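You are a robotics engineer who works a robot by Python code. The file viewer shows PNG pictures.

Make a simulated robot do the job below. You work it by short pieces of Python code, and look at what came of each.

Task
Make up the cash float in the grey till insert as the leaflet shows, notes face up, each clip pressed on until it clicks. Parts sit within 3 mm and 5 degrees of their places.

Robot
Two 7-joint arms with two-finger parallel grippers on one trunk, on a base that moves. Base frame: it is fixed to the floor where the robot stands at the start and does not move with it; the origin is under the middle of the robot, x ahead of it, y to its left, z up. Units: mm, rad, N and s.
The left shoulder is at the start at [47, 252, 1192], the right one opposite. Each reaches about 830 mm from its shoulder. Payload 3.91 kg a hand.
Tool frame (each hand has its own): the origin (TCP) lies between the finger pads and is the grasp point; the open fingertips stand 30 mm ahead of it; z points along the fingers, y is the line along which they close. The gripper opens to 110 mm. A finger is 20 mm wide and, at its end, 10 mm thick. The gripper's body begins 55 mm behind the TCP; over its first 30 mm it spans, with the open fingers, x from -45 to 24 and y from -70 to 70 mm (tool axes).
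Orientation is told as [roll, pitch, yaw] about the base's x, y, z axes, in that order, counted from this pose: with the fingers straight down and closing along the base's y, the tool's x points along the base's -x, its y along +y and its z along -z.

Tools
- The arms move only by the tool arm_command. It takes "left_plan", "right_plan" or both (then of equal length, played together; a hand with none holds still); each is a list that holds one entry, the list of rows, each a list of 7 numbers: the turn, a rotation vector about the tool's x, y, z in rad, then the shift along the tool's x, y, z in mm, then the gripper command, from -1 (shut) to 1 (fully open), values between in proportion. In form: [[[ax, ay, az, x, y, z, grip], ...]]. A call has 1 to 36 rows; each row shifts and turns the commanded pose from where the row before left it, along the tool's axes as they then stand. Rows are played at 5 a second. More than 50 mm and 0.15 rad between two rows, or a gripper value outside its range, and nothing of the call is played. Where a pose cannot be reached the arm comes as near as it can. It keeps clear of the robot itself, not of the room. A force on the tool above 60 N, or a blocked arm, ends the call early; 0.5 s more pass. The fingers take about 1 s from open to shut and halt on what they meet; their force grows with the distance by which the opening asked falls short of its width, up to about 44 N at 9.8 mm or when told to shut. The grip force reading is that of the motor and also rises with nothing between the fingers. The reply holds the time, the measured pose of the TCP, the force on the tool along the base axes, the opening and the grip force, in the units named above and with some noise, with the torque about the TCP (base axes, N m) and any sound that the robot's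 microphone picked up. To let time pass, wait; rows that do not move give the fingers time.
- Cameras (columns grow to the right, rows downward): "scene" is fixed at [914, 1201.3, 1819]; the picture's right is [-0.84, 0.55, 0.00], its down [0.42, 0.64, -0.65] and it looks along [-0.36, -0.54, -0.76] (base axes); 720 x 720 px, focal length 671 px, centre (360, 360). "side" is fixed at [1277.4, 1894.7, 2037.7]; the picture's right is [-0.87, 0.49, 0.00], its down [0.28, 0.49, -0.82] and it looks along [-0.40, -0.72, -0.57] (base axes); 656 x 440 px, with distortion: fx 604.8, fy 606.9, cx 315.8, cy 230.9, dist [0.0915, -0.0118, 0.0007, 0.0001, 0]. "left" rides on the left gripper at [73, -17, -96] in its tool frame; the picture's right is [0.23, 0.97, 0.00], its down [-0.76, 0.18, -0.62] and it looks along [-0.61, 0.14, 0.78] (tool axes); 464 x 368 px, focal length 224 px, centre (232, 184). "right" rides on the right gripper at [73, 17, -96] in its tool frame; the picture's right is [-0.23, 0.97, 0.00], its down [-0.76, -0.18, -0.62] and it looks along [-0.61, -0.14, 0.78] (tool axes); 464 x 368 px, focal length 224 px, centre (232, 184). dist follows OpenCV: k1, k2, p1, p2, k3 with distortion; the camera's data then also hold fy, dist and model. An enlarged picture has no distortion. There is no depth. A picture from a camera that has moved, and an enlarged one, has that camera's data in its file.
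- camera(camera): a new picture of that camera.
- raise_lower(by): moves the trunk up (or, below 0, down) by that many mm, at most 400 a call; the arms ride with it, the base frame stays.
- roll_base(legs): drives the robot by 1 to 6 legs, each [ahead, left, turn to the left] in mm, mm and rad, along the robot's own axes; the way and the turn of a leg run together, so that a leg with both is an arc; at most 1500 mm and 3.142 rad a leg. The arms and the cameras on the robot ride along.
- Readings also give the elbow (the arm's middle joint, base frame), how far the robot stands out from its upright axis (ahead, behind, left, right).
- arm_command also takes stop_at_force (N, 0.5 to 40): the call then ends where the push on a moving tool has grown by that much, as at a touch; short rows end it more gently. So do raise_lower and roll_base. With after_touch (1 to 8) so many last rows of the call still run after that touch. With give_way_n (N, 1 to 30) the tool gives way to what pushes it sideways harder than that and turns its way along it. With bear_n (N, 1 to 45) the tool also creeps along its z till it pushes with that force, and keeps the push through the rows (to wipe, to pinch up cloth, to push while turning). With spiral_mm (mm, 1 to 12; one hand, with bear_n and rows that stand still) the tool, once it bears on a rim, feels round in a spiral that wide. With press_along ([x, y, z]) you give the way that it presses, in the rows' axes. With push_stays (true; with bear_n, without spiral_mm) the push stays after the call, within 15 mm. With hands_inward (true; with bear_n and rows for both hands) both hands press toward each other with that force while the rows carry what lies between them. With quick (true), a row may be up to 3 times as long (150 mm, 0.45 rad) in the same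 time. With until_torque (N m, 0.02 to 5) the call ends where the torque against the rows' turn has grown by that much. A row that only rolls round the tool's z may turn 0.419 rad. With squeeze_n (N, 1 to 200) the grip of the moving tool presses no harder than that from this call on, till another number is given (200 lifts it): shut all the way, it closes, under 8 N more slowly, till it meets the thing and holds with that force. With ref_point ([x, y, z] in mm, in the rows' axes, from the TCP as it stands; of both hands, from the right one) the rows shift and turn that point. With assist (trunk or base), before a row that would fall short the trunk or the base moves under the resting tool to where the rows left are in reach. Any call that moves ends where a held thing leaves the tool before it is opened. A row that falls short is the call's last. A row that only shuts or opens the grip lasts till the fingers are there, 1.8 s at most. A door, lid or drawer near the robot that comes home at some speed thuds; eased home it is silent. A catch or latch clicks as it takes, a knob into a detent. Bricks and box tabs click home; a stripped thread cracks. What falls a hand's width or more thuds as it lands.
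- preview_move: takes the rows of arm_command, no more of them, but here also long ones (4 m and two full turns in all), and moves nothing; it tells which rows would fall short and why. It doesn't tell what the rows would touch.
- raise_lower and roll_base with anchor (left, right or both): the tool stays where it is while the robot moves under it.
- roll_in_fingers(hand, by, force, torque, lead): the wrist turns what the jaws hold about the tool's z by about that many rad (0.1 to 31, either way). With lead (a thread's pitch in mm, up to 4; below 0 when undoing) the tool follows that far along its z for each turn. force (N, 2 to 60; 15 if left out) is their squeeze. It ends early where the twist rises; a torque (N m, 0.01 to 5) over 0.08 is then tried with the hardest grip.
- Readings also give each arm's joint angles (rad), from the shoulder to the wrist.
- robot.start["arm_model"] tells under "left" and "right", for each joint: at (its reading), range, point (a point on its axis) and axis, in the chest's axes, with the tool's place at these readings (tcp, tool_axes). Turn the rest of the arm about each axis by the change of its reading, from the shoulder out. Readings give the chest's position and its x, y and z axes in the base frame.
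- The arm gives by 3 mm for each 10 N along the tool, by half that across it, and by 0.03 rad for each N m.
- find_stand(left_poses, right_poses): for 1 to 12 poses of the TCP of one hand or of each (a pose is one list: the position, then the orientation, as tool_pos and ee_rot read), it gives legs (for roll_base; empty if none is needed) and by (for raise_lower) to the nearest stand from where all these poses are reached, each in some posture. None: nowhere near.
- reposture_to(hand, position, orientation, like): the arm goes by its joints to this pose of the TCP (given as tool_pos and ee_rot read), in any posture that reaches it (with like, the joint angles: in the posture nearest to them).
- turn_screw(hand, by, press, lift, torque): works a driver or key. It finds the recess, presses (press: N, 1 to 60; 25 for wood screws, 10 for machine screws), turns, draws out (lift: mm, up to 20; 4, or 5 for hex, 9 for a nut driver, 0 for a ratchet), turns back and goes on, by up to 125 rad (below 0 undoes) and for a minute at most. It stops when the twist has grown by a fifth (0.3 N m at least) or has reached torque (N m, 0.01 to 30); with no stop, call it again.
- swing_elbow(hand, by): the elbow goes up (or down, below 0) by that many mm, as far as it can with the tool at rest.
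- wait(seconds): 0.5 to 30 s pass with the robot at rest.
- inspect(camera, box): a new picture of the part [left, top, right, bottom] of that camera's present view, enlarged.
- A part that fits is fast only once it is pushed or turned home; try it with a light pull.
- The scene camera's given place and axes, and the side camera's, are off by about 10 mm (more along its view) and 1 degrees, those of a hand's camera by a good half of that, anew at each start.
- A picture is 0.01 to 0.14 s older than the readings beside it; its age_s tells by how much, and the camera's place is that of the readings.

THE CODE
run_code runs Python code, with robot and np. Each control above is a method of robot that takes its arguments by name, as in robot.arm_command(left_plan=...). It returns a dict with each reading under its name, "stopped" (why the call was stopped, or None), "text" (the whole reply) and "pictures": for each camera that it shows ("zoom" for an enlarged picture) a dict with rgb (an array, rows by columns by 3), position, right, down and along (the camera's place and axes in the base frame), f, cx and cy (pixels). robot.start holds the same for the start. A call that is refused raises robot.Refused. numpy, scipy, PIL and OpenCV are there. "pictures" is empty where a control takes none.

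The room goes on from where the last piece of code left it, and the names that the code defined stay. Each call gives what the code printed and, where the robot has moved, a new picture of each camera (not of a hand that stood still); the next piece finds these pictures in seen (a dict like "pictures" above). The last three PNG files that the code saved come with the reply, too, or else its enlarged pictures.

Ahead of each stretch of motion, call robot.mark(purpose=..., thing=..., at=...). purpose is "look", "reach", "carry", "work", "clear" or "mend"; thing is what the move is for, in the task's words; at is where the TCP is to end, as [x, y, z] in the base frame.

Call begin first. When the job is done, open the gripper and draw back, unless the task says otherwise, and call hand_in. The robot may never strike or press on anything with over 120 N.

Request:
begin()

```text
The code runs in /workdir/runs/start0.
t: 0.0
left_tool_pos: [376.9, 373.6, 1147.5]
left_ee_rot: [-0.001, 0.0, 0.001]
left_force: [-0.3, 0.5, -1.3]
left_torque: [-0.03, 0.0, 0.03]
left_finger_gap: 109.8
left_gripper_force: 0.0
left_joint angles: [0.019, 2.004, 0.581, 2.068, -1.117, 1.55, -2.452]
left_elbow: [122.9, 548.9, 1329.4]
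right_tool_pos: [428.8, 43.8, 1219.2]
right_ee_rot: [-0.002, -0.001, 0.0]
right_force: [-0.6, -0.1, -0.9]
right_torque: [0.01, 0.03, 0.0]
right_finger_gap: 109.8
right_gripper_force: 0.0
right_joint angles: [2.41, 0.068, -1.522, 1.388, -1.11, 1.73, -1.772]
right_elbow: [342.4, -243.8, 1348.7]
trunk travel left (down, up): [-450.0, 64.0]
robot x, y, heading: [-3.7, -2.1, 0.002]
stands out: [474.0, 280.0, 627.0, 316.0]
chest position: [29.4, 0.5, 1198.7]
chest axes: [[0.936, 0.0, -0.352], [0.0, 1.0, 0.0], [0.352, 0.0, 0.936]]
at 0 s; pictures: scene, right, left, side
```

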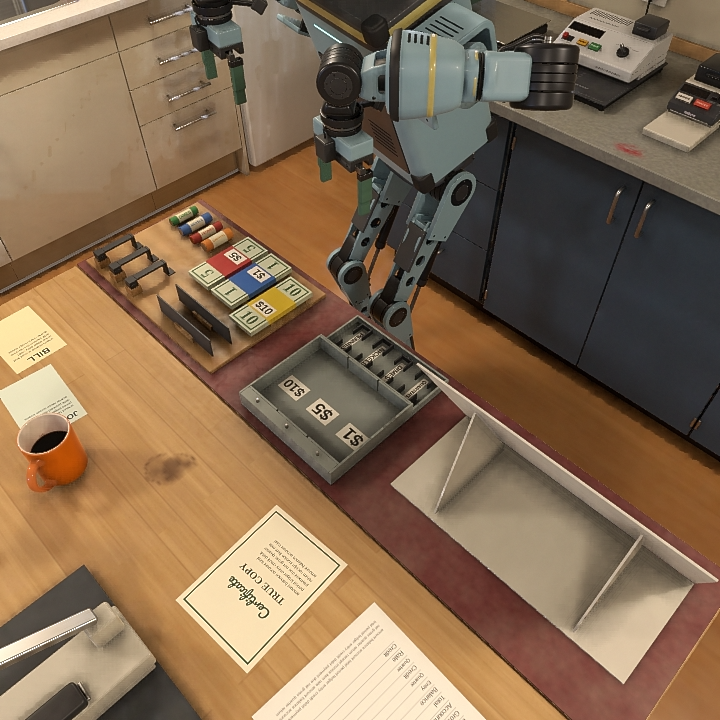

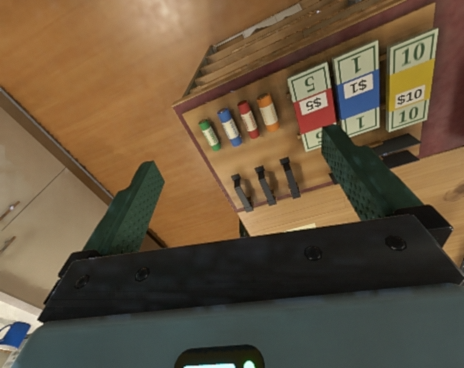

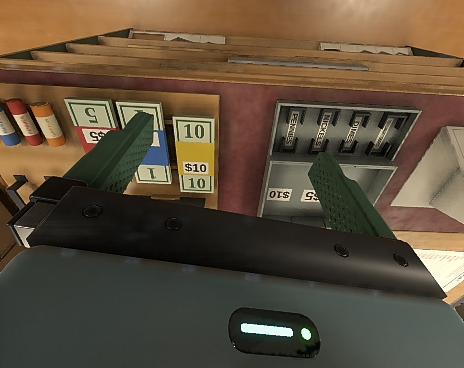

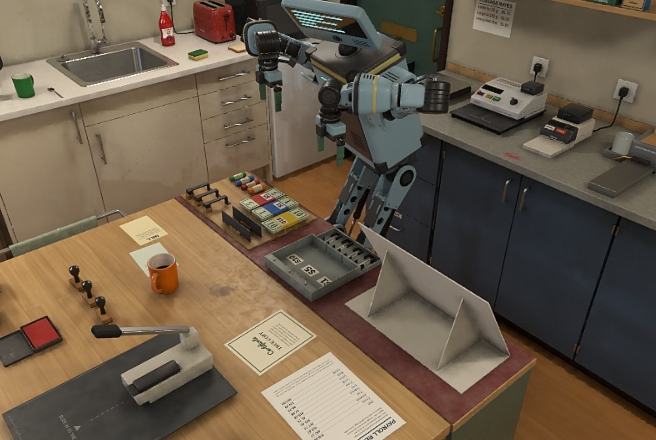

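```python
from PIL import Image
import json
def save(p,name):
    Image.fromarray(p['rgb']).save(name)
def insp(cam,box,name):
    r=robot.inspect(camera=cam,box=box)
    p=r['pictures']['zoom']; save(p,name); return p
z1=insp('scene',[230,305,460,495],'a.png')
z2=insp('scene',[70,190,330,385],'b.png')
z3=insp('scene',[85,220,245,365],'c.png')
print({k:(v if k!='rgb' else v.shape) for k,v in z1.items()})
print(robot.start.keys())
print(robot.start['arm_model'])
for c,p in robot.start['pictures'].items(): print(c,{k:(v if k!='rgb' else v.shape) for k,v in p.items()})
```

```text
{'position': array([ 914. , 1201.3, 1819. ]), 'right': array([-0.8371,  0.547 ,  0.    ]), 'down': array([ 0.4153,  0.6356, -0.6508]), 'along': array([-0.356 , -0.5448, -0.7592]), 'f': 2101.8, 'cx': 407.0, 'cy': 234.8, 'age_s': 0.101, 'rgb': (720, 720, 3)}
dict_keys(['stopped', 'text', 't', 'left_tool_pos', 'left_ee_rot', 'left_force', 'left_torque', 'left_finger_gap', 'left_gripper_force', 'left_joint angles', 'left_elbow', 'right_tool_pos', 'right_ee_rot', 'right_force', 'right_torque', 'right_finger_gap', 'right_gripper_force', 'right_joint angles', 'right_elbow', 'trunk travel left (down, up)', 'robot x, y, heading', 'stands out', 'chest position', 'chest axes', 'pictures', 'arm_model'])
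{'left': {'at': [0.0185, 2.00311, 0.58207, 2.06856, -1.11736, 1.54985, -2.45201], 'range': [[-1.15192, 2.96706], [-0.40143, 2.56563], [-2.56563, 2.56563], [0.03491, 2.51327], [-2.86234, 2.86234], [-2.00713, 2.00713], [-3.00197, 3.00197]], 'point': [[20.0, 182.0, 0.0], [20.0, 252.0, 0.0], [19.2, 342.7, 41.8], [42.2, 547.3, 154.8], [125.5, 505.4, 198.0], [277.9, 372.5, 250.7], [297.3, 372.5, 199.2]], 'axis': [[0.0, -1.0, 0.0], [0.9998, 0.0, 0.0184], [0.0077, -0.908, -0.4189], [0.5636, 0.35, -0.7482], [-0.7294, 0.636, -0.252], [0.5954, 0.7716, 0.2239], [-0.352, 0.0, 0.936]], 'slides': [False, False, False, False, False, False, False], 'tcp': [344.8, 372.6, 72.8], 'tool_axes': [[-0.936, -0.0001, -0.352], [-0.0001, 1.0, 0.0], [0.352, 0.0, -0.936]]}, 'right': {'at': [2.41082, 0.06807, -1.5214, 1.38841, -1.1102, 1.72875, -1.77221], 'range': [[-1.15192, 2.96706], [-0.40143, 2.56563], [-2.56563, 2.56563], [0.03491, 2.51327], [-2.86234, 2.86234], [-2.00713, 2.00713], [-3.00197, 3.00197]], 'point': [[20.0, -182.0, 0.0], [20.0, -252.0, 0.0], [86.5, -258.8, 74.2], [241.9, -244.8, 249.7], [274.2, -157.1, 292.5], [301.2, 45.0, 337.9], [320.6, 45.0, 286.4]], 'axis': [[0.0, -1.0, 0.0], [0.7446, 0.0, -0.6675], [0.6659, -0.0681, 0.7429], [-0.746, -0.0492, 0.6642], [0.1293, 0.9676, 0.217], [-0.9168, 0.2001, -0.3457], [0.3528, 0.0, -0.9357]], 'slides': [False, False, False, False, False, False, False], 'tcp': [368.3, 45.0, 160.1], 'tool_axes': [[-0.9357, -0.0001, -0.3528], [-0.0001, 1.0, 0.0], [0.3528, 0.0, -0.9357]]}}
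scene {'position': array([ 914. , 1201.3, 1819. ]), 'right': array([-0.8371,  0.547 ,  0.    ]), 'down': array([ 0.4153,  0.6356, -0.6508]), 'along': array([-0.356 , -0.5448, -0.7592]), 'f': 671.4, 'cx': 360.0, 'cy': 360.0, 'age_s': 0.101, 'rgb': (720, 720, 3)}
right {'position': array([ 356.3,   62. , 1315.7]), 'right': array([ 2.287e-01,  9.735e-01, -1.000e-04]), 'down': array([ 0.761 , -0.1788,  0.6236]), 'along': array([ 0.6071, -0.1426, -0.7818]), 'f': 224.4, 'cx': 232.0, 'cy': 184.0, 'age_s': 0.121, 'rgb': (368, 464, 3)}
left {'position': array([ 303.6,  354.9, 1241.4]), 'right': array([-2.286e-01,  9.735e-01,  5.000e-04]), 'down': array([0.7613, 0.1785, 0.6234]), 'along': array([ 0.6068,  0.143 , -0.7819]), 'f': 224.4, 'cx': 232.0, 'cy': 184.0, 'age_s': 0.106, 'rgb': (368, 464, 3)}
side {'position': array([1277.4, 1894.7, 2037.7]), 'right': array([-0.8741,  0.4858,  0.    ]), 'down': array([ 0.2751,  0.4949, -0.8243]), 'along': array([-0.4004, -0.7205, -0.5662]), 'f': 604.8, 'cx': 315.8, 'cy': 230.9, 'fy': 606.9, 'dist': array([ 0.0915, -0.0118,  0.0007,  0.0001,  0.    ]), 'model': 'radial', 'age_s': 0.101, 'rgb': (440, 656, 3)}
at 0 s; pictures: a.png, b.png, c.png
```

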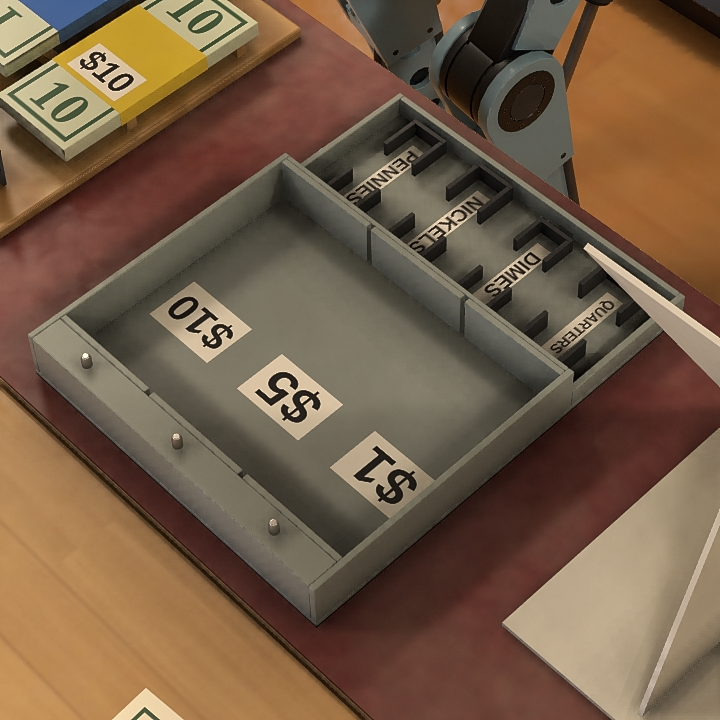

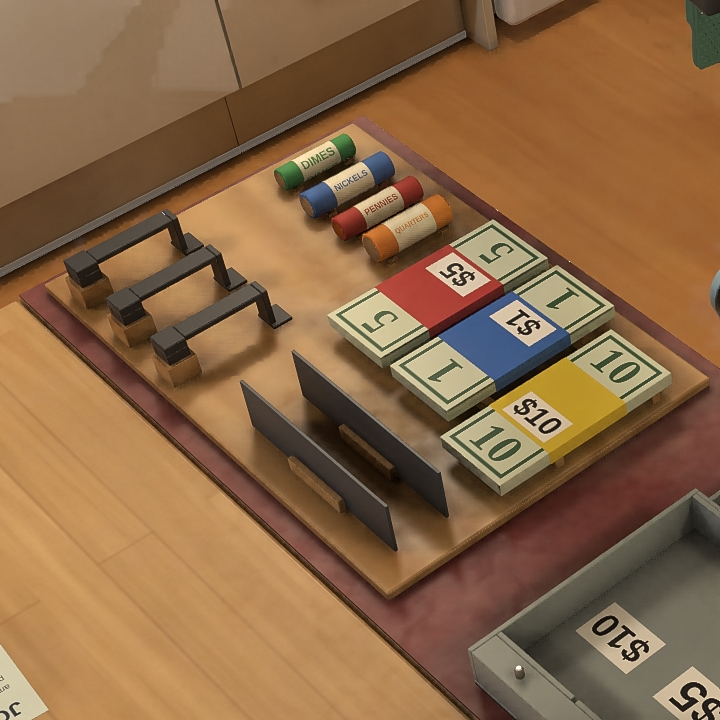

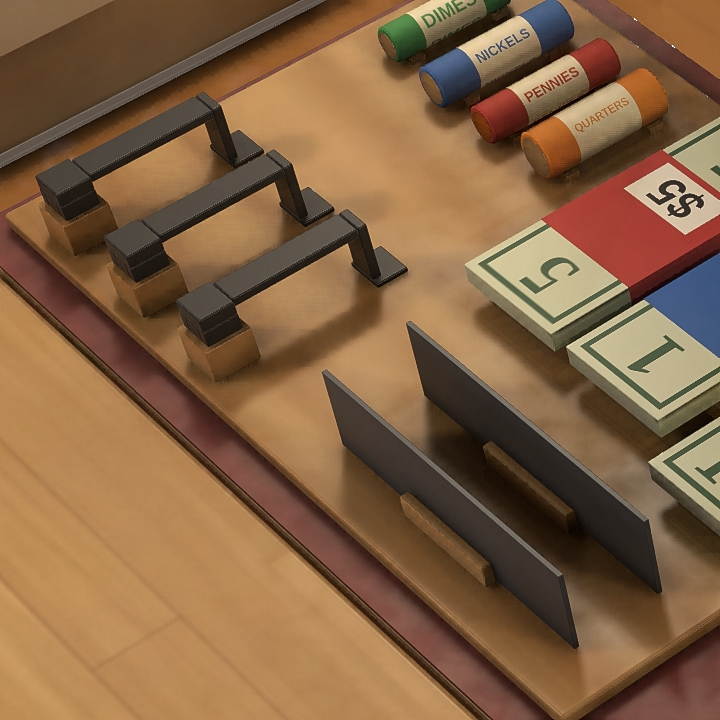

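```python
z4=insp('left',[250,80,464,240],'a.png')
z5=insp('right',[170,10,450,230],'b.png')
z6=insp('side',[160,150,420,325],'c.png')
for z in (z4,z5,z6): print({k:(v if k!='rgb' else v.shape) for k,v in z.items()})
```

```text
{'position': array([ 303.6,  354.9, 1241.4]), 'right': array([-2.286e-01,  9.735e-01,  5.000e-04]), 'down': array([0.7613, 0.1785, 0.6234]), 'along': array([ 0.6068,  0.143 , -0.7819]), 'f': 486.5, 'cx': -39.0, 'cy': 236.0, 'age_s': 0.106, 'rgb': (368, 464, 3)}
{'position': array([ 356.3,   62. , 1315.7]), 'right': array([ 2.287e-01,  9.735e-01, -1.000e-04]), 'down': array([ 0.761 , -0.1788,  0.6236]), 'along': array([ 0.6071, -0.1426, -0.7818]), 'f': 371.8, 'cx': 102.7, 'cy': 290.1, 'age_s': 0.121, 'rgb': (368, 464, 3)}
{'position': array([1277.4, 1894.7, 2037.7]), 'right': array([-0.8741,  0.4858,  0.    ]), 'down': array([ 0.2751,  0.4949, -0.8243]), 'along': array([-0.4004, -0.7205, -0.5662]), 'f': 1533.1, 'cx': 392.5, 'cy': 205.3, 'age_s': 0.101, 'rgb': (444, 656, 3)}
at 0 s; pictures: a.png, b.png, c.png
```

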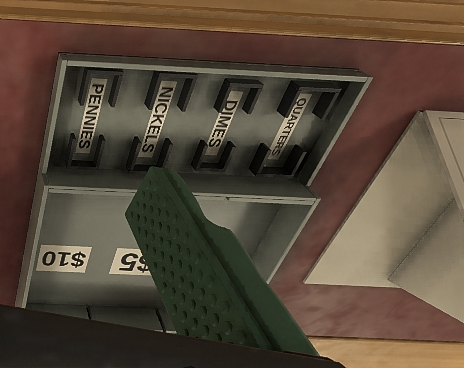

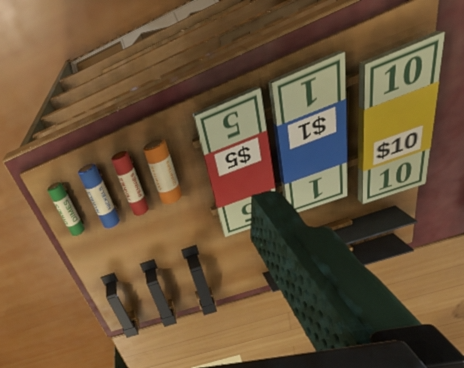

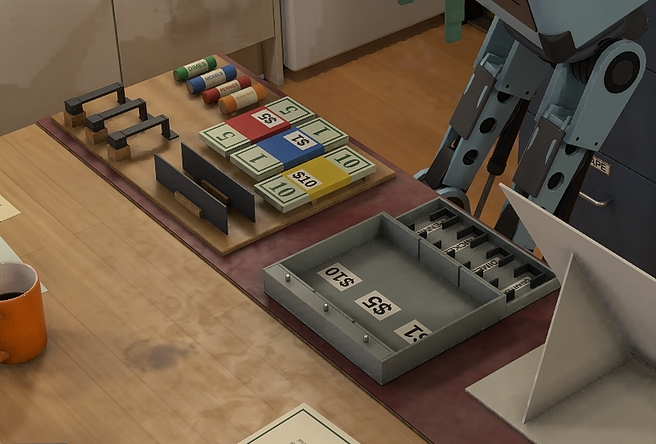

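```python
def ray(p,uv):
    d=p['along']+p['right']*(uv[0]-p['cx'])/p['f']+p['down']*(uv[1]-p['cy'])/p.get('fy',p['f'])
    return np.array(p['position'],float),d/np.linalg.norm(d)
def tri(*obs):
    A=np.zeros((3,3));b=np.zeros(3)
    rs=[ray(p,uv) for p,uv in obs]
    for o,d in rs:
        M=np.eye(3)-np.outer(d,d);A+=M;b+=M@o
    X=np.linalg.solve(A,b)
    return X.round(1),[round(float(np.linalg.norm(np.cross(X-o,d))),1) for o,d in rs]
def onz(p,uv,z):
    o,d=ray(p,uv);return (o+d*(z-o[2])/d[2])
def proj(p,X):
    d=np.array(X,float)-p['position'];w=d@p['along']
    return np.stack([p['cx']+p['f']*(d@p['right'])/w,p['cy']+p.get('fy',p['f'])*(d@p['down'])/w],-1)
np.set_printoptions(suppress=True,precision=2,linewidth=150)
print(tri((z1,(401,95)),(z4,(59,54)),(z6,(441,197))))
print(tri((z1,(685,297)),(z4,(372,77)),(z6,(558,278))))
print(tri((z1,(286,154)),(z4,(44,184)),(z6,(383,211))))
print(tri((z1,(573,371)),(z4,(320,198)),(z6,(505,298))))
print(tri((z1,(313,586)),(z6,(381,361))))
print(tri((z1,(29,335)),(z6,(263,268))))
print('stand',tri((z1,(503,624)),(z4,(304,284)),(z6,(466,388))))
print('10 bundle',tri((z2,(671,374)),(z5,(444,32)),(z6,(375,164))))
print('10 bundle',tri((z2,(611,330)),(z5,(364,61))))
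print('5 bundle',tri((z2,(494,220)),(z5,(194,113))))
print('5 bundle',tri((z2,(328,315)),(z5,(225,237)),(z6,(198,133))))
print('mat',tri((z2,(361,117)),(z5,(5,157))))
S0=robot.start['pictures']['scene'];D0=robot.start['pictures']['side']
print('stand',tri((S0,(416,363)),(D0,(357,223))),tri((S0,(718,580)),(D0,(494,304))),tri((S0,(624,683)),(D0,(463,392))))
```

```text
(array([405.9, 444.8, 889.1]), [15.2, 8.0, 7.2])
(array([366.6, 669.5, 893.4]), [10.3, 6.8, 5.1])
(array([501.8, 463.9, 909. ]), [13.0, 8.6, 5.1])
(array([458.5, 688. , 909.8]), [11.4, 6.0, 6.3])
(array([645.7, 717. , 905.1]), [6.8, 6.8])
(array([697.7, 512.7, 924.2]), [7.8, 7.8])
stand (array([567.7, 777.7, 879.4]), [9.5, 3.6, 6.0])
10 bundle (array([457.7, 354.7, 906.8]), [12.5, 4.6, 7.9])
10 bundle (array([471.3, 287.9, 903.6]), [10.4, 10.4])
5 bundle (array([483.3, 127. , 898.5]), [11.7, 11.7])
5 bundle (array([634.1, 157.8, 901. ]), [12.1, 4.1, 8.5])
mat (array([ 495.8, -101.3,  855.4]), [15.8, 15.8])
stand (array([ 518.9,  748. , 1120.4]), [6.5, 6.5]) (array([ 414.3, 1170.7, 1105.5]), [9.3, 9.3]) (array([ 468.7, 1182.1,  851.1]), [7.0, 7.0])
at 0 s; pictures: none, as the robot has not moved
```

```python
z7=insp('left',[384,100,464,230],'a.png')
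z8=insp('scene',[380,340,720,700],'b.png')
z9=insp('side',[330,210,530,400],'c.png')
```

```text
at 0 s; pictures: a.png, b.png, c.png
```

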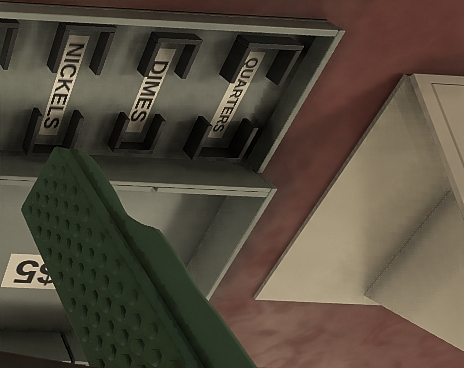

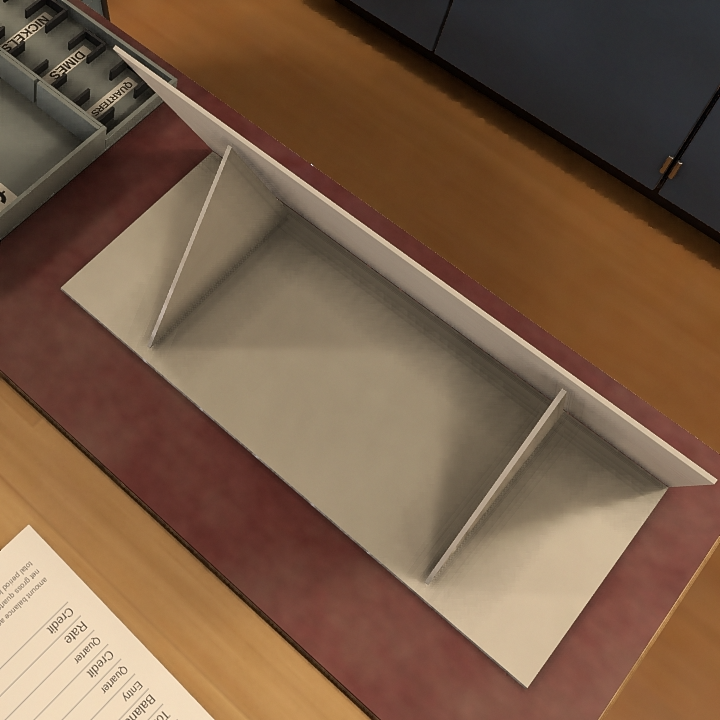

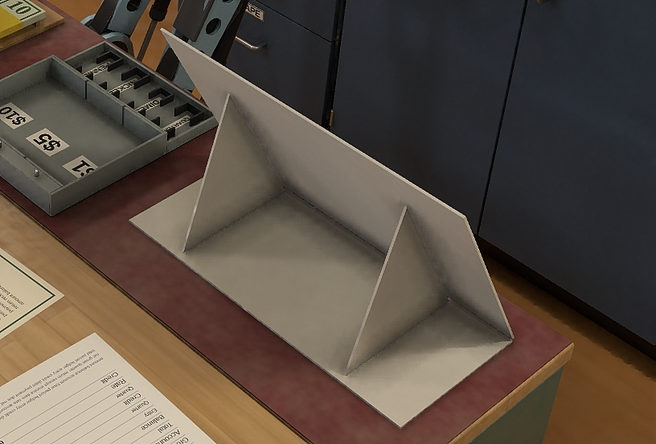

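```python
from scipy.spatial.transform import Rotation as Rot
R0=np.diag([-1.,1,-1])
def Rof(rpy): return Rot.from_euler('xyz',rpy).as_matrix()@R0
def rpyof(R): return Rot.from_matrix(R@R0).as_euler('xyz')
def RD(r=0,p=0,y=0): return Rof(np.radians([r,p,y]))
state={'last':robot.start}
cmd={h:dict(p=np.array(robot.start[h+'_tool_pos'],float),R=Rof(robot.start[h+'_ee_rot']),g=1.0) for h in('left','right')}
def meas(h,r=None):
    r=r or state['last'];return np.array(r[h+'_tool_pos'],float),Rof(r[h+'_ee_rot'])
def g_of(w): return float(np.clip(w/55.-1,-1,1))
def rows_from(h,poses,start=None):
    p,R=start if start is not None else (cmd[h]['p'],cmd[h]['R']);rows=[]
    for P,Q,g in poses:
        rows.append([*map(float,Rot.from_matrix(R.T@Q).as_rotvec()),*map(float,R.T@(P-p)),float(g)]);p,R=P,Q
    return rows
def seg(p0,R0_,g0,p1,R1,g1,step=40,astep=0.12,n=None,ease=True):
    rv=Rot.from_matrix(R0_.T@R1).as_rotvec();p0=np.array(p0,float);p1=np.array(p1,float)
    if n is None: n=int(max(1,np.ceil(max(np.linalg.norm(p1-p0)/step,np.linalg.norm(rv)/astep))))
    out=[]
    for i in range(1,n+1):
        s=i/n
        out.append((p0+(p1-p0)*s,R0_@Rot.from_rotvec(rv*s).as_matrix(),g0+(g1-g0)*s))
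    return out
def show(r,h='left'):
    print('t',r['t'],'stop',r['stopped'],'pos',r[h+'_tool_pos'],'rpy',np.degrees(r[h+'_ee_rot']).round(2),'F',r[h+'_force'],'T',r[h+'_torque'],'gap',r[h+'_finger_gap'],'gf',r[h+'_gripper_force'])
    ex=[k for k in r if not (k in robot.start or k.startswith('left_') or k.startswith('right_'))]
    for k in ex: print('   ',k,r[k])
def play(h,poses,**kw):
    rows=rows_from(h,poses)
    r=robot.arm_command(**{h+'_plan':[rows]},**kw);state['last']=r
    cmd[h].update(p=np.array(poses[-1][0],float),R=poses[-1][1],g=poses[-1][2])
    show(r,h);return r
Rl=RD(0,-35,50)
cam=np.array([190,690,1260.])
Pl=cam-Rl@np.array([73,-17,-96.])
print(Pl,Rl[:,2])
ps=seg(cmd['left']['p'],cmd['left']['R'],1,Pl,Rl,1)
print(len(ps))
print(robot.preview_move(left_plan=[rows_from('left',ps)])['text'])
Rc=np.array([[0.2286,0.9735,0],[-0.7613,0.1785,-0.6234],[-0.6068,0.143,0.7819]])
pc=dict(position=cam,right=Rl@Rc[0],down=Rl@Rc[1],along=Rl@Rc[2],f=224.4,cx=232,cy=184)
print(proj(pc,np.array([[395,745,870],[305,1150,870],[515,748,1120],[414,1170,1105]])))
```

```text
[ 250.81  788.92 1223.23] [ 0.37  0.44 -0.82]
12
every row is in reach
[[ 146.15 -112.44]
 [ 303.16   94.14]
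 [  21.1    91.62]
 [ 255.65  189.62]]
at 0 s; pictures: scene, side
```

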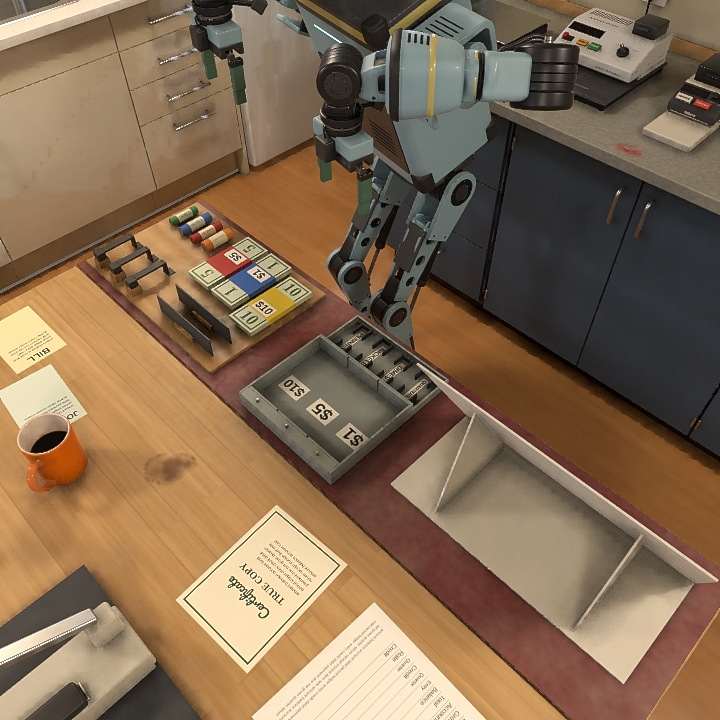

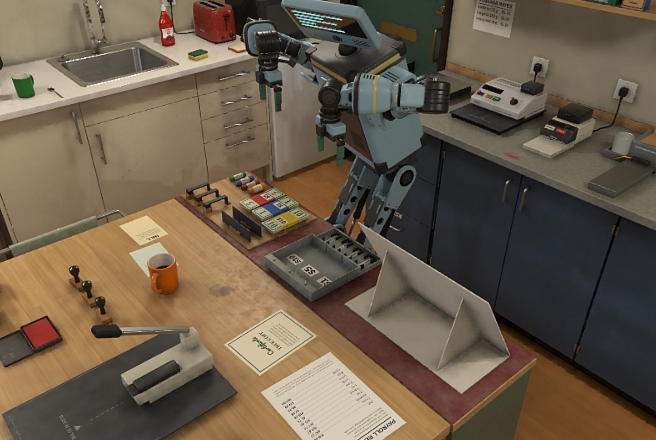

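```python
LC=np.array([[395,745,870],[305,1150,870],[515,748,1120],[414,1170,1105.]])
def campose(P,R): return dict(position=P+R@np.array([73,-17,-96.]),right=R@Rc[0],down=R@Rc[1],along=R@Rc[2],f=224.4,cx=232,cy=184)
for cam,(r_,p_,y_) in [((170,700,1270),(0,-15,30)),((170,700,1270),(15,-15,20)),((150,720,1270),(20,-20,10)),((150,720,1270),(10,-22,25)),((150,680,1270),(15,-22,20))]:
    R=RD(r_,p_,y_);P=np.array(cam)-R@np.array([73,-17,-96.])
    print(cam,r_,p_,y_,P,proj(campose(P,R),LC).round(0).tolist())
```

```text
(170, 700, 1270) 0 -15 30 [ 244.08  762.4  1196.16] [[178.0, 67.0], [338.0, 157.0], [101.0, 213.0], [318.0, 264.0]]
(170, 700, 1270) 15 -15 20 [ 243.63  770.71 1203.57] [[130.0, 65.0], [312.0, 118.0], [96.0, 233.0], [317.0, 223.0]]
(150, 720, 1270) 20 -20 10 [ 237.51  784.99 1215.66] [[115.0, 46.0], [316.0, 74.0], [110.0, 218.0], [327.0, 187.0]]
(150, 720, 1270) 10 -22 25 [ 228.32  793.39 1212.43] [[126.0, 27.0], [312.0, 109.0], [73.0, 196.0], [299.0, 216.0]]
(150, 680, 1270) 15 -22 20 [ 230.58  753.25 1215.45] [[138.0, 43.0], [317.0, 101.0], [109.0, 207.0], [313.0, 205.0]]
at 0 s; pictures: none, as the robot has not moved
```

```python
import cv2
from scipy import ndimage, optimize
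m=np.ones((368,464),np.uint8)
cv2.fillPoly(m,[np.array([[140,110],[154,114],[154,145],[124,196],[335,232],[307,172],[322,151],[334,154],[395,236],[464,255],[464,368],[0,368],[0,200],[60,178],[100,138]])],0)
m[0]=0;m[:,0]=0;m[:,-1]=0
dm=ndimage.distance_transform_edt(m)-ndimage.distance_transform_edt(1-m)
ss=np.linspace(0,1,12)[:,None]
edge=np.vstack([LC[a]+(LC[b]-LC[a])*ss for a,b in((0,1),(1,3),(3,2),(2,0))])
def clear(P,R):
    uv=proj(campose(P,R),edge);uc=np.clip(uv,0,[463,367])
    return (ndimage.map_coordinates(dm,[uc[:,1],uc[:,0]],order=1)-np.abs(uv-uc).sum(1))
def cost(x):
    P=x[:3];R=RD(*x[3:]);uv=proj(campose(P,R),LC)[[0,1,3,2]]
    area=cv2.contourArea(uv.astype(np.float32))
    return -np.sqrt(area)+5*max(0,10-clear(P,R).min())+0.05*np.linalg.norm(P-cmd['left']['p'])+0.4*np.degrees(Rot.from_matrix(R@R0).magnitude())
o=optimize.differential_evolution(cost,[(200,330),(550,820),(1180,1300),(-10,40),(-45,0),(-10,50)],seed=1,maxiter=80,tol=1e-3)
x=o.x;print(x,clear(x[:3],RD(*x[3:])).min(),proj(campose(x[:3],RD(*x[3:])),LC))
ps=seg(cmd['left']['p'],cmd['left']['R'],1,x[:3],RD(*x[3:]),1)
print(len(ps),robot.preview_move(left_plan=[rows_from('left',ps)])['text'])
```

```text
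[ 329.65  782.31 1296.     10.57  -13.83   -1.66] 10.205325397144467 [[175.81  13.96]
 [388.45  10.21]
 [170.52 161.15]
 [418.4  133.81]]
11 left hand would fall short: row 6, 7, 8, 9, 10, 11 (row 6: joint 6, 7 at its end (1 is at the shoulder); short by 21.0 mm and 0.017 rad; another posture of the arm reaches the last pose; with assist the robot looks for a place from which the rows are in reach)
at 0 s; pictures: scene, side
```

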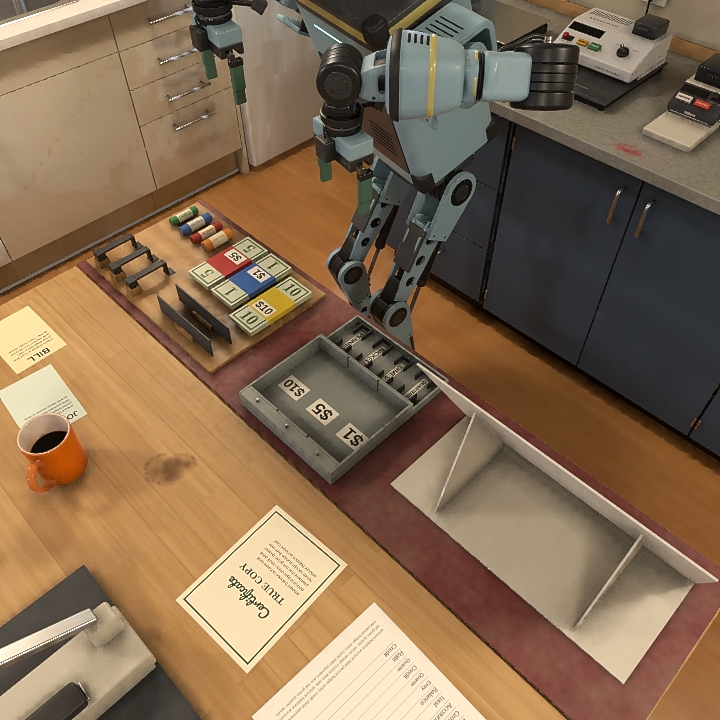

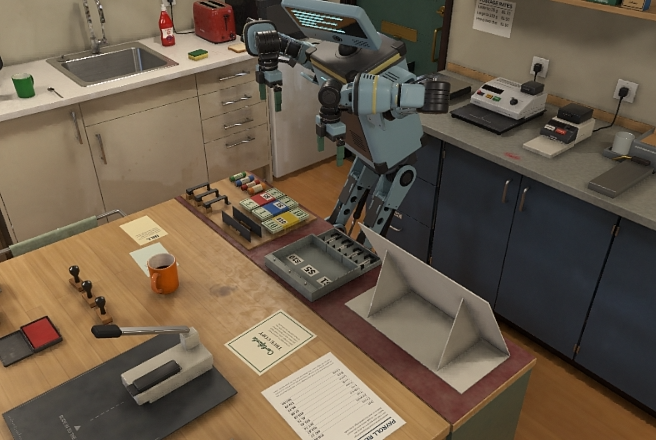

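```python
AM=robot.start['arm_model']
def fk(h,q,r=None,pts=False):
    r=r or state['last'];M=AM[h];T=np.eye(4);P=[]
    for i in range(7):
        a=np.array(M['axis'][i]);a=a/np.linalg.norm(a);p=np.array(M['point'][i])
        P.append(T[:3,:3]@p+T[:3,3])
        Q=Rot.from_rotvec(a*(q[i]-M['at'][i])).as_matrix();U=np.eye(4);U[:3,:3]=Q;U[:3,3]=p-Q@p;T=T@U
    C=np.array(r['chest axes']).T;c=np.array(r['chest position'])
    pos=C@(T[:3,:3]@np.array(M['tcp'])+T[:3,3])+c;R=C@T[:3,:3]@np.array(M['tool_axes']).T
    return (pos,R,np.array([C@p+c for p in P])) if pts else (pos,R)
print(fk('left',robot.start['left_joint angles'],pts=True))
def ik(h,P,R,q0=None,r=None,w=1.0):
    q0=np.array(q0 if q0 is not None else state['last'][h+'_joint angles'],float);rg=np.array(AM[h]['range'])
    def f(q):
        p,Q=fk(h,q,r);return np.r_[p-P,300*Rot.from_matrix(Q@R.T).as_rotvec(),w*(q-q0)]
    s=optimize.least_squares(f,np.clip(q0,rg[:,0]+.011,rg[:,1]-.011),bounds=(rg[:,0]+.01,rg[:,1]-.01))
    return s.x,np.linalg.norm(s.fun[:6])
o=optimize.differential_evolution(cost,[(200,330),(550,820),(1160,1240),(-10,40),(-45,0),(15,50)],seed=1,maxiter=80,tol=1e-3)
x=o.x;print(x,clear(x[:3],RD(*x[3:])).min(),proj(campose(x[:3],RD(*x[3:])),LC))
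print(ik('left',x[:3],RD(*x[3:])))
ps=seg(cmd['left']['p'],cmd['left']['R'],1,x[:3],RD(*x[3:]),1)
print(len(ps),robot.preview_move(left_plan=[rows_from('left',ps)])['text'])
```

```text
(array([ 377.78,  373.25, 1145.51]), array([[-1., -0., -0.],
       [-0.,  1.,  0.],
       [ 0.,  0., -1.]]), array([[  48.12,  182.5 , 1191.66],
       [  48.12,  252.5 , 1191.66],
       [  62.09,  343.16, 1231.15],
       [ 123.42,  547.67, 1328.99],
       [ 216.62,  505.82, 1340.05],
       [ 377.9 ,  373.03, 1335.57],
       [ 377.9 ,  373.06, 1280.54]]))
[ 271.55  614.43 1172.94   36.64  -33.69   15.04] 10.168775173921174 [[156.08  10.81]
 [308.54  51.82]
 [170.05 192.62]
 [308.81 151.1 ]]
(array([ 0.94,  2.46, -0.73,  2.34, -1.92,  1.07, -2.17]), np.float64(0.015150862025214571))
8 every row is in reach
at 0 s; pictures: scene, side
```

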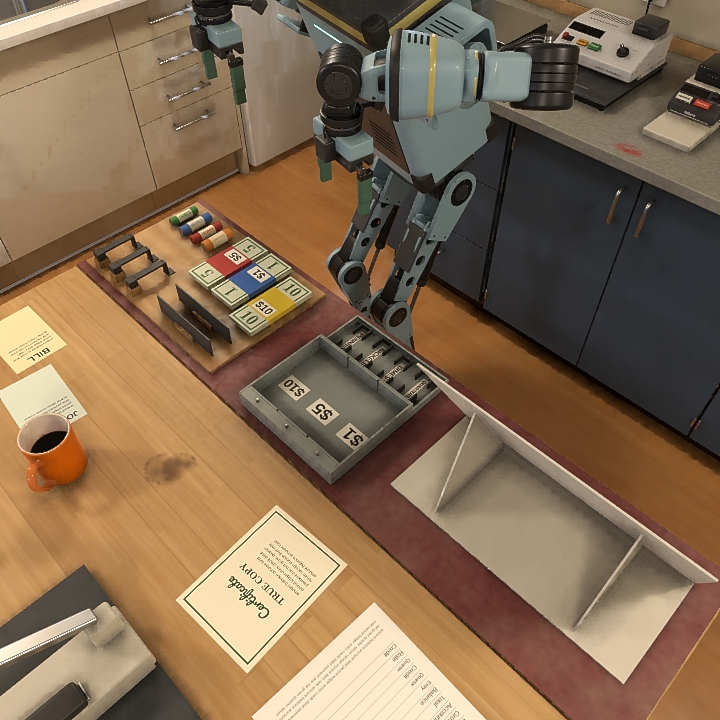

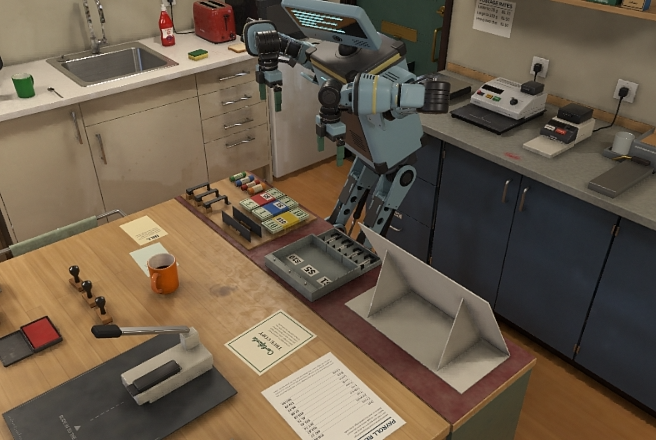

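```python
import time,pickle
SZ={'left':(464,368),'right':(464,368),'scene':(720,720),'side':(656,440)}
V={}
def mosaic(cam,k=4,box=None,name=None):
    W,H=SZ[cam];w=W/k;h=H/k
    box=box or [0,0,W,H]
    nx=int(np.ceil((box[2]-box[0])/w-1e-6));ny=int(np.ceil((box[3]-box[1])/h-1e-6))
    x0=min(box[0],W-nx*w);y0=min(box[1],H-ny*h)
    img=np.zeros((ny*H,nx*W,3),np.uint8);out=None;poses=[]
    for j in range(ny):
        for i in range(nx):
            b=[int(round(v)) for v in (x0+i*w,y0+j*h,x0+(i+1)*w,y0+(j+1)*h)]
            p=robot.inspect(camera=cam,box=b)['pictures']['zoom']
            if out is None: out=dict(p)
            s=out['f']/p['f']
            M=np.array([[s,0,out['cx']-s*p['cx']+0.5*s-0.5-i*W],[0,s,out['cy']-s*p['cy']+0.5*s-0.5-j*H]])
            img[j*H:(j+1)*H,i*W:(i+1)*W]=cv2.warpAffine(p['rgb'],M,(W,H),borderMode=cv2.BORDER_REPLICATE)
            poses.append(np.r_[p['position'],p['right'],p['down'],p['along']])
    out['rgb']=img;out['cam']=cam;pm=np.mean(poses,0)
    out.update(position=pm[:3],right=pm[3:6],down=pm[6:9],along=pm[9:12]);out['spread']=np.ptp(poses,axis=0).max()
    out['state']=state['last']
    if name: V[name]=out;save(out,name+'.png')
    return out
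t=time.time()
mosaic('scene',6,[70,190,550,550],'S0');print(time.time()-t)
mosaic('right',4,[116,0,464,276],'R0');print(time.time()-t)
mosaic('left',4,[0,0,464,276],'L0');print(time.time()-t)
for k,v in V.items(): print(k,v['rgb'].shape,v['f'],v['cx'],v['cy'],v['spread'])
```

```text
21.60337734222412
30.359751224517822
41.61887836456299
S0 (2160, 2880, 3) 4028.5 1740.0 1020.0 0.0
R0 (1104, 1392, 3) 897.4 464.0 736.0 0.0
L0 (1104, 1856, 3) 897.4 928.0 736.0 0.0
at 0 s; pictures: R0.png, L0.png
```

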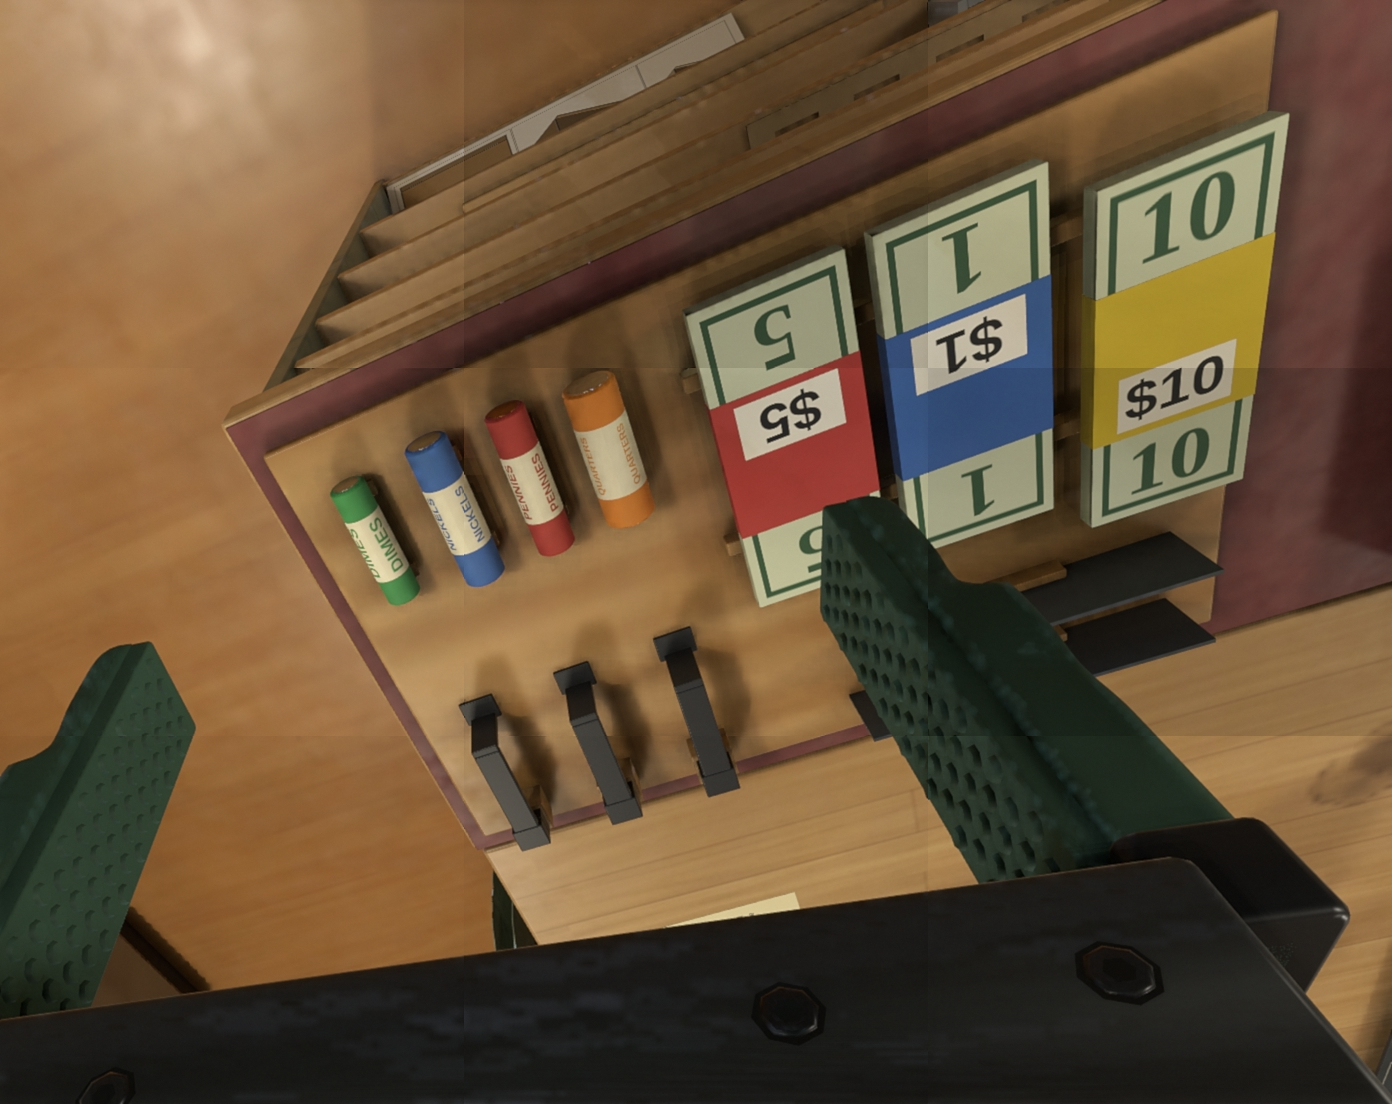

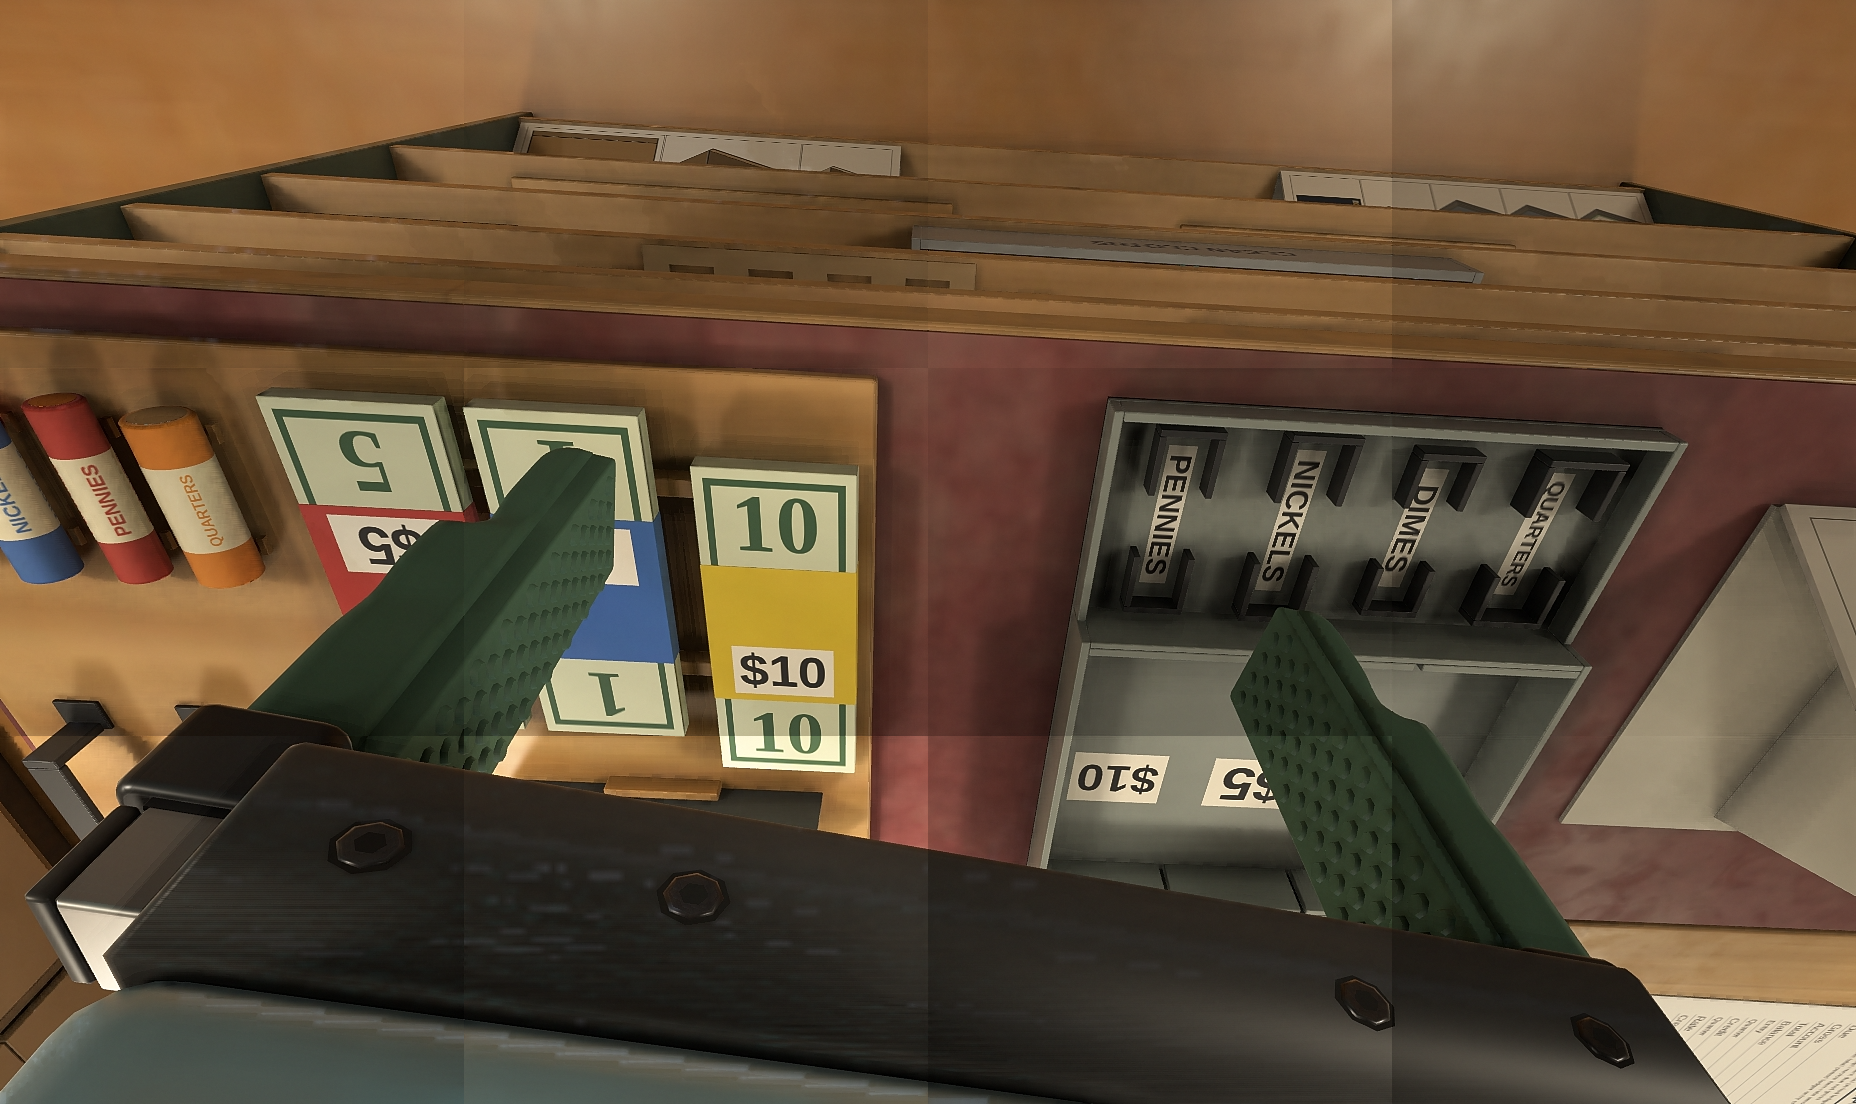

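```python
robot.mark(purpose='look',thing='leaflet',at=[float(v) for v in x[:3]])
ps=seg(cmd['left']['p'],cmd['left']['R'],1,x[:3],RD(*x[3:]),1,n=10)
r=play('left',ps);print(r['text'])
mosaic('left',4,[116,0,348,276],'L1');
```

```text
t 3.6 stop None pos [272.5, 614.9, 1172.0] rpy [ 36.5  -33.92  15.18] F [-0.5, 1.0, 0.7] T [-0.01, 0.0, 0.01] gap 109.8 gf 0.0
    left joints allow a turn about the tool's z of [0.873, -5.585]
t: 3.6
left_tool_pos: [272.5, 614.9, 1172.0]
left_ee_rot: [0.637, -0.592, 0.265]
left_force: [-0.5, 1.0, 0.7]
left_torque: [-0.01, 0.0, 0.01]
left_finger_gap: 109.8
left_gripper_force: 0.0
left_joint angles: [1.26, 2.225, -0.792, 2.337, -1.993, 1.386, -2.299]
left_elbow: [-85.5, 528.9, 1324.9]
right_tool_pos: [428.8, 43.7, 1219.5]
right_ee_rot: [-0.002, -0.003, 0.0]
right_force: [0.0, -0.5, 0.0]
right_torque: [-0.01, 0.0, -0.04]
right_finger_gap: 109.8
right_gripper_force: 0.0
right_joint angles: [2.414, 0.068, -1.52, 1.388, -1.11, 1.731, -1.772]
right_elbow: [343.9, -246.9, 1348.8]
left joints allow a turn about the tool's z of: [0.873, -5.585]
trunk travel left (down, up): [-450.0, 64.0]
robot x, y, heading: [-3.7, -2.1, 0.002]
stands out: [474.0, 280.0, 681.0, 316.0]
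chest position: [29.0, 0.3, 1199.2]
chest axes: [[0.9352, 0.0, -0.3541], [0.0, 1.0, 0.0001], [0.3541, -0.0001, 0.9352]]
at 4 s; pictures: scene, left, side, L1.png
```

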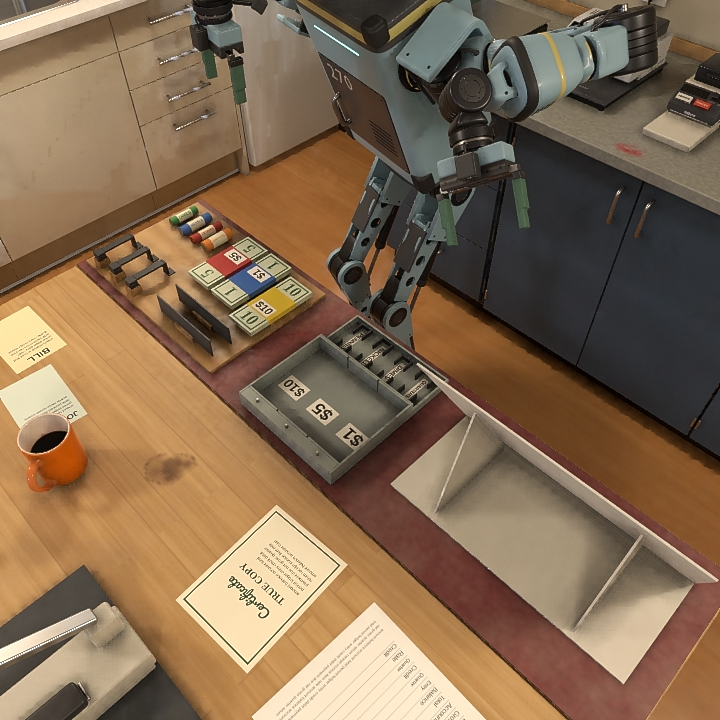

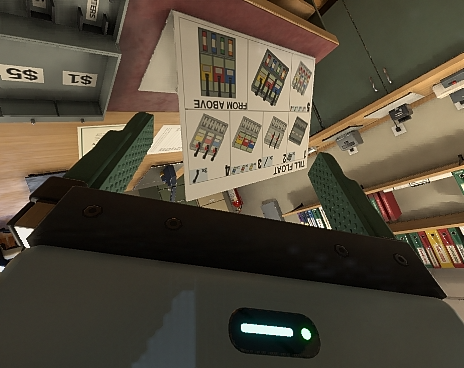

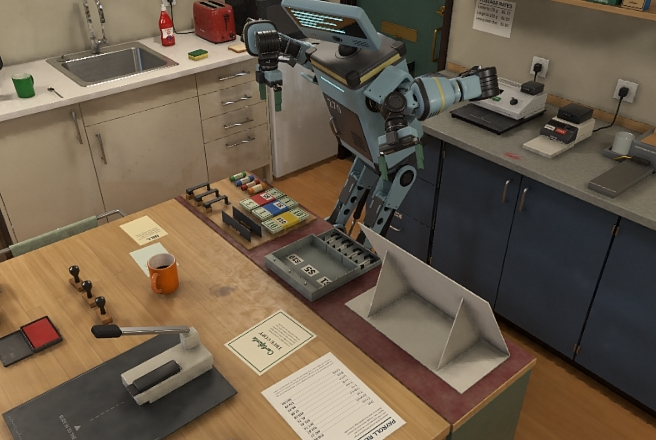

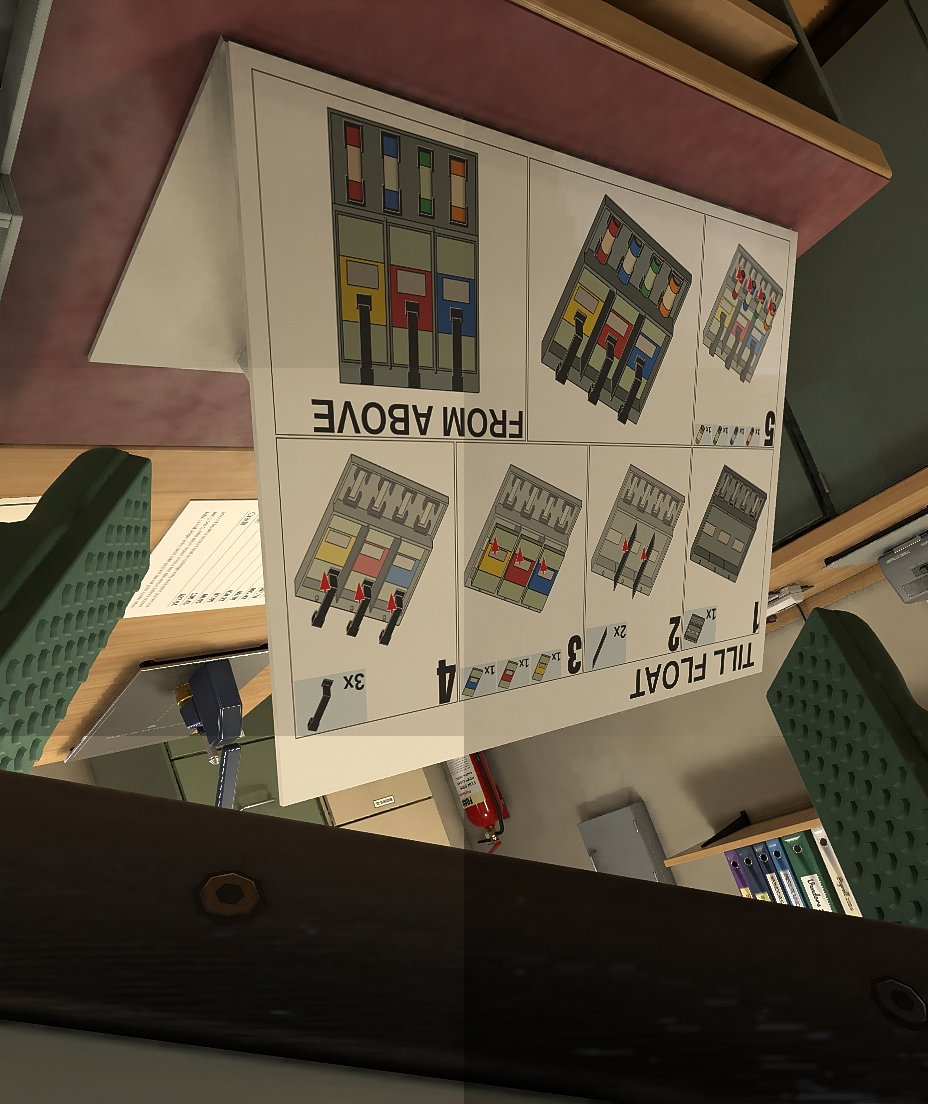

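```python
mz=mosaic('left',6,[165,5,320,205]);V['leaf']=mz
a=V['L1']
src=np.array([[762,670],[281,806],[226,38],[797,231]],float)
src=(src-[a['cx'],a['cy']])*mz['f']/a['f']+[mz['cx'],mz['cy']]
Hh=cv2.getPerspectiveTransform(src.astype(np.float32),np.float32([[0,0],[1800,0],[1800,1200],[0,1200]]))
leaf=cv2.warpPerspective(mz['rgb'],Hh,(1800,1200),flags=cv2.INTER_CUBIC)
mosaic('left',4,[0,0,232,184],'L1b')
Image.fromarray(leaf).save('leaf.png')
```

```text
at 4 s; pictures: L1b.png, leaf.png
```

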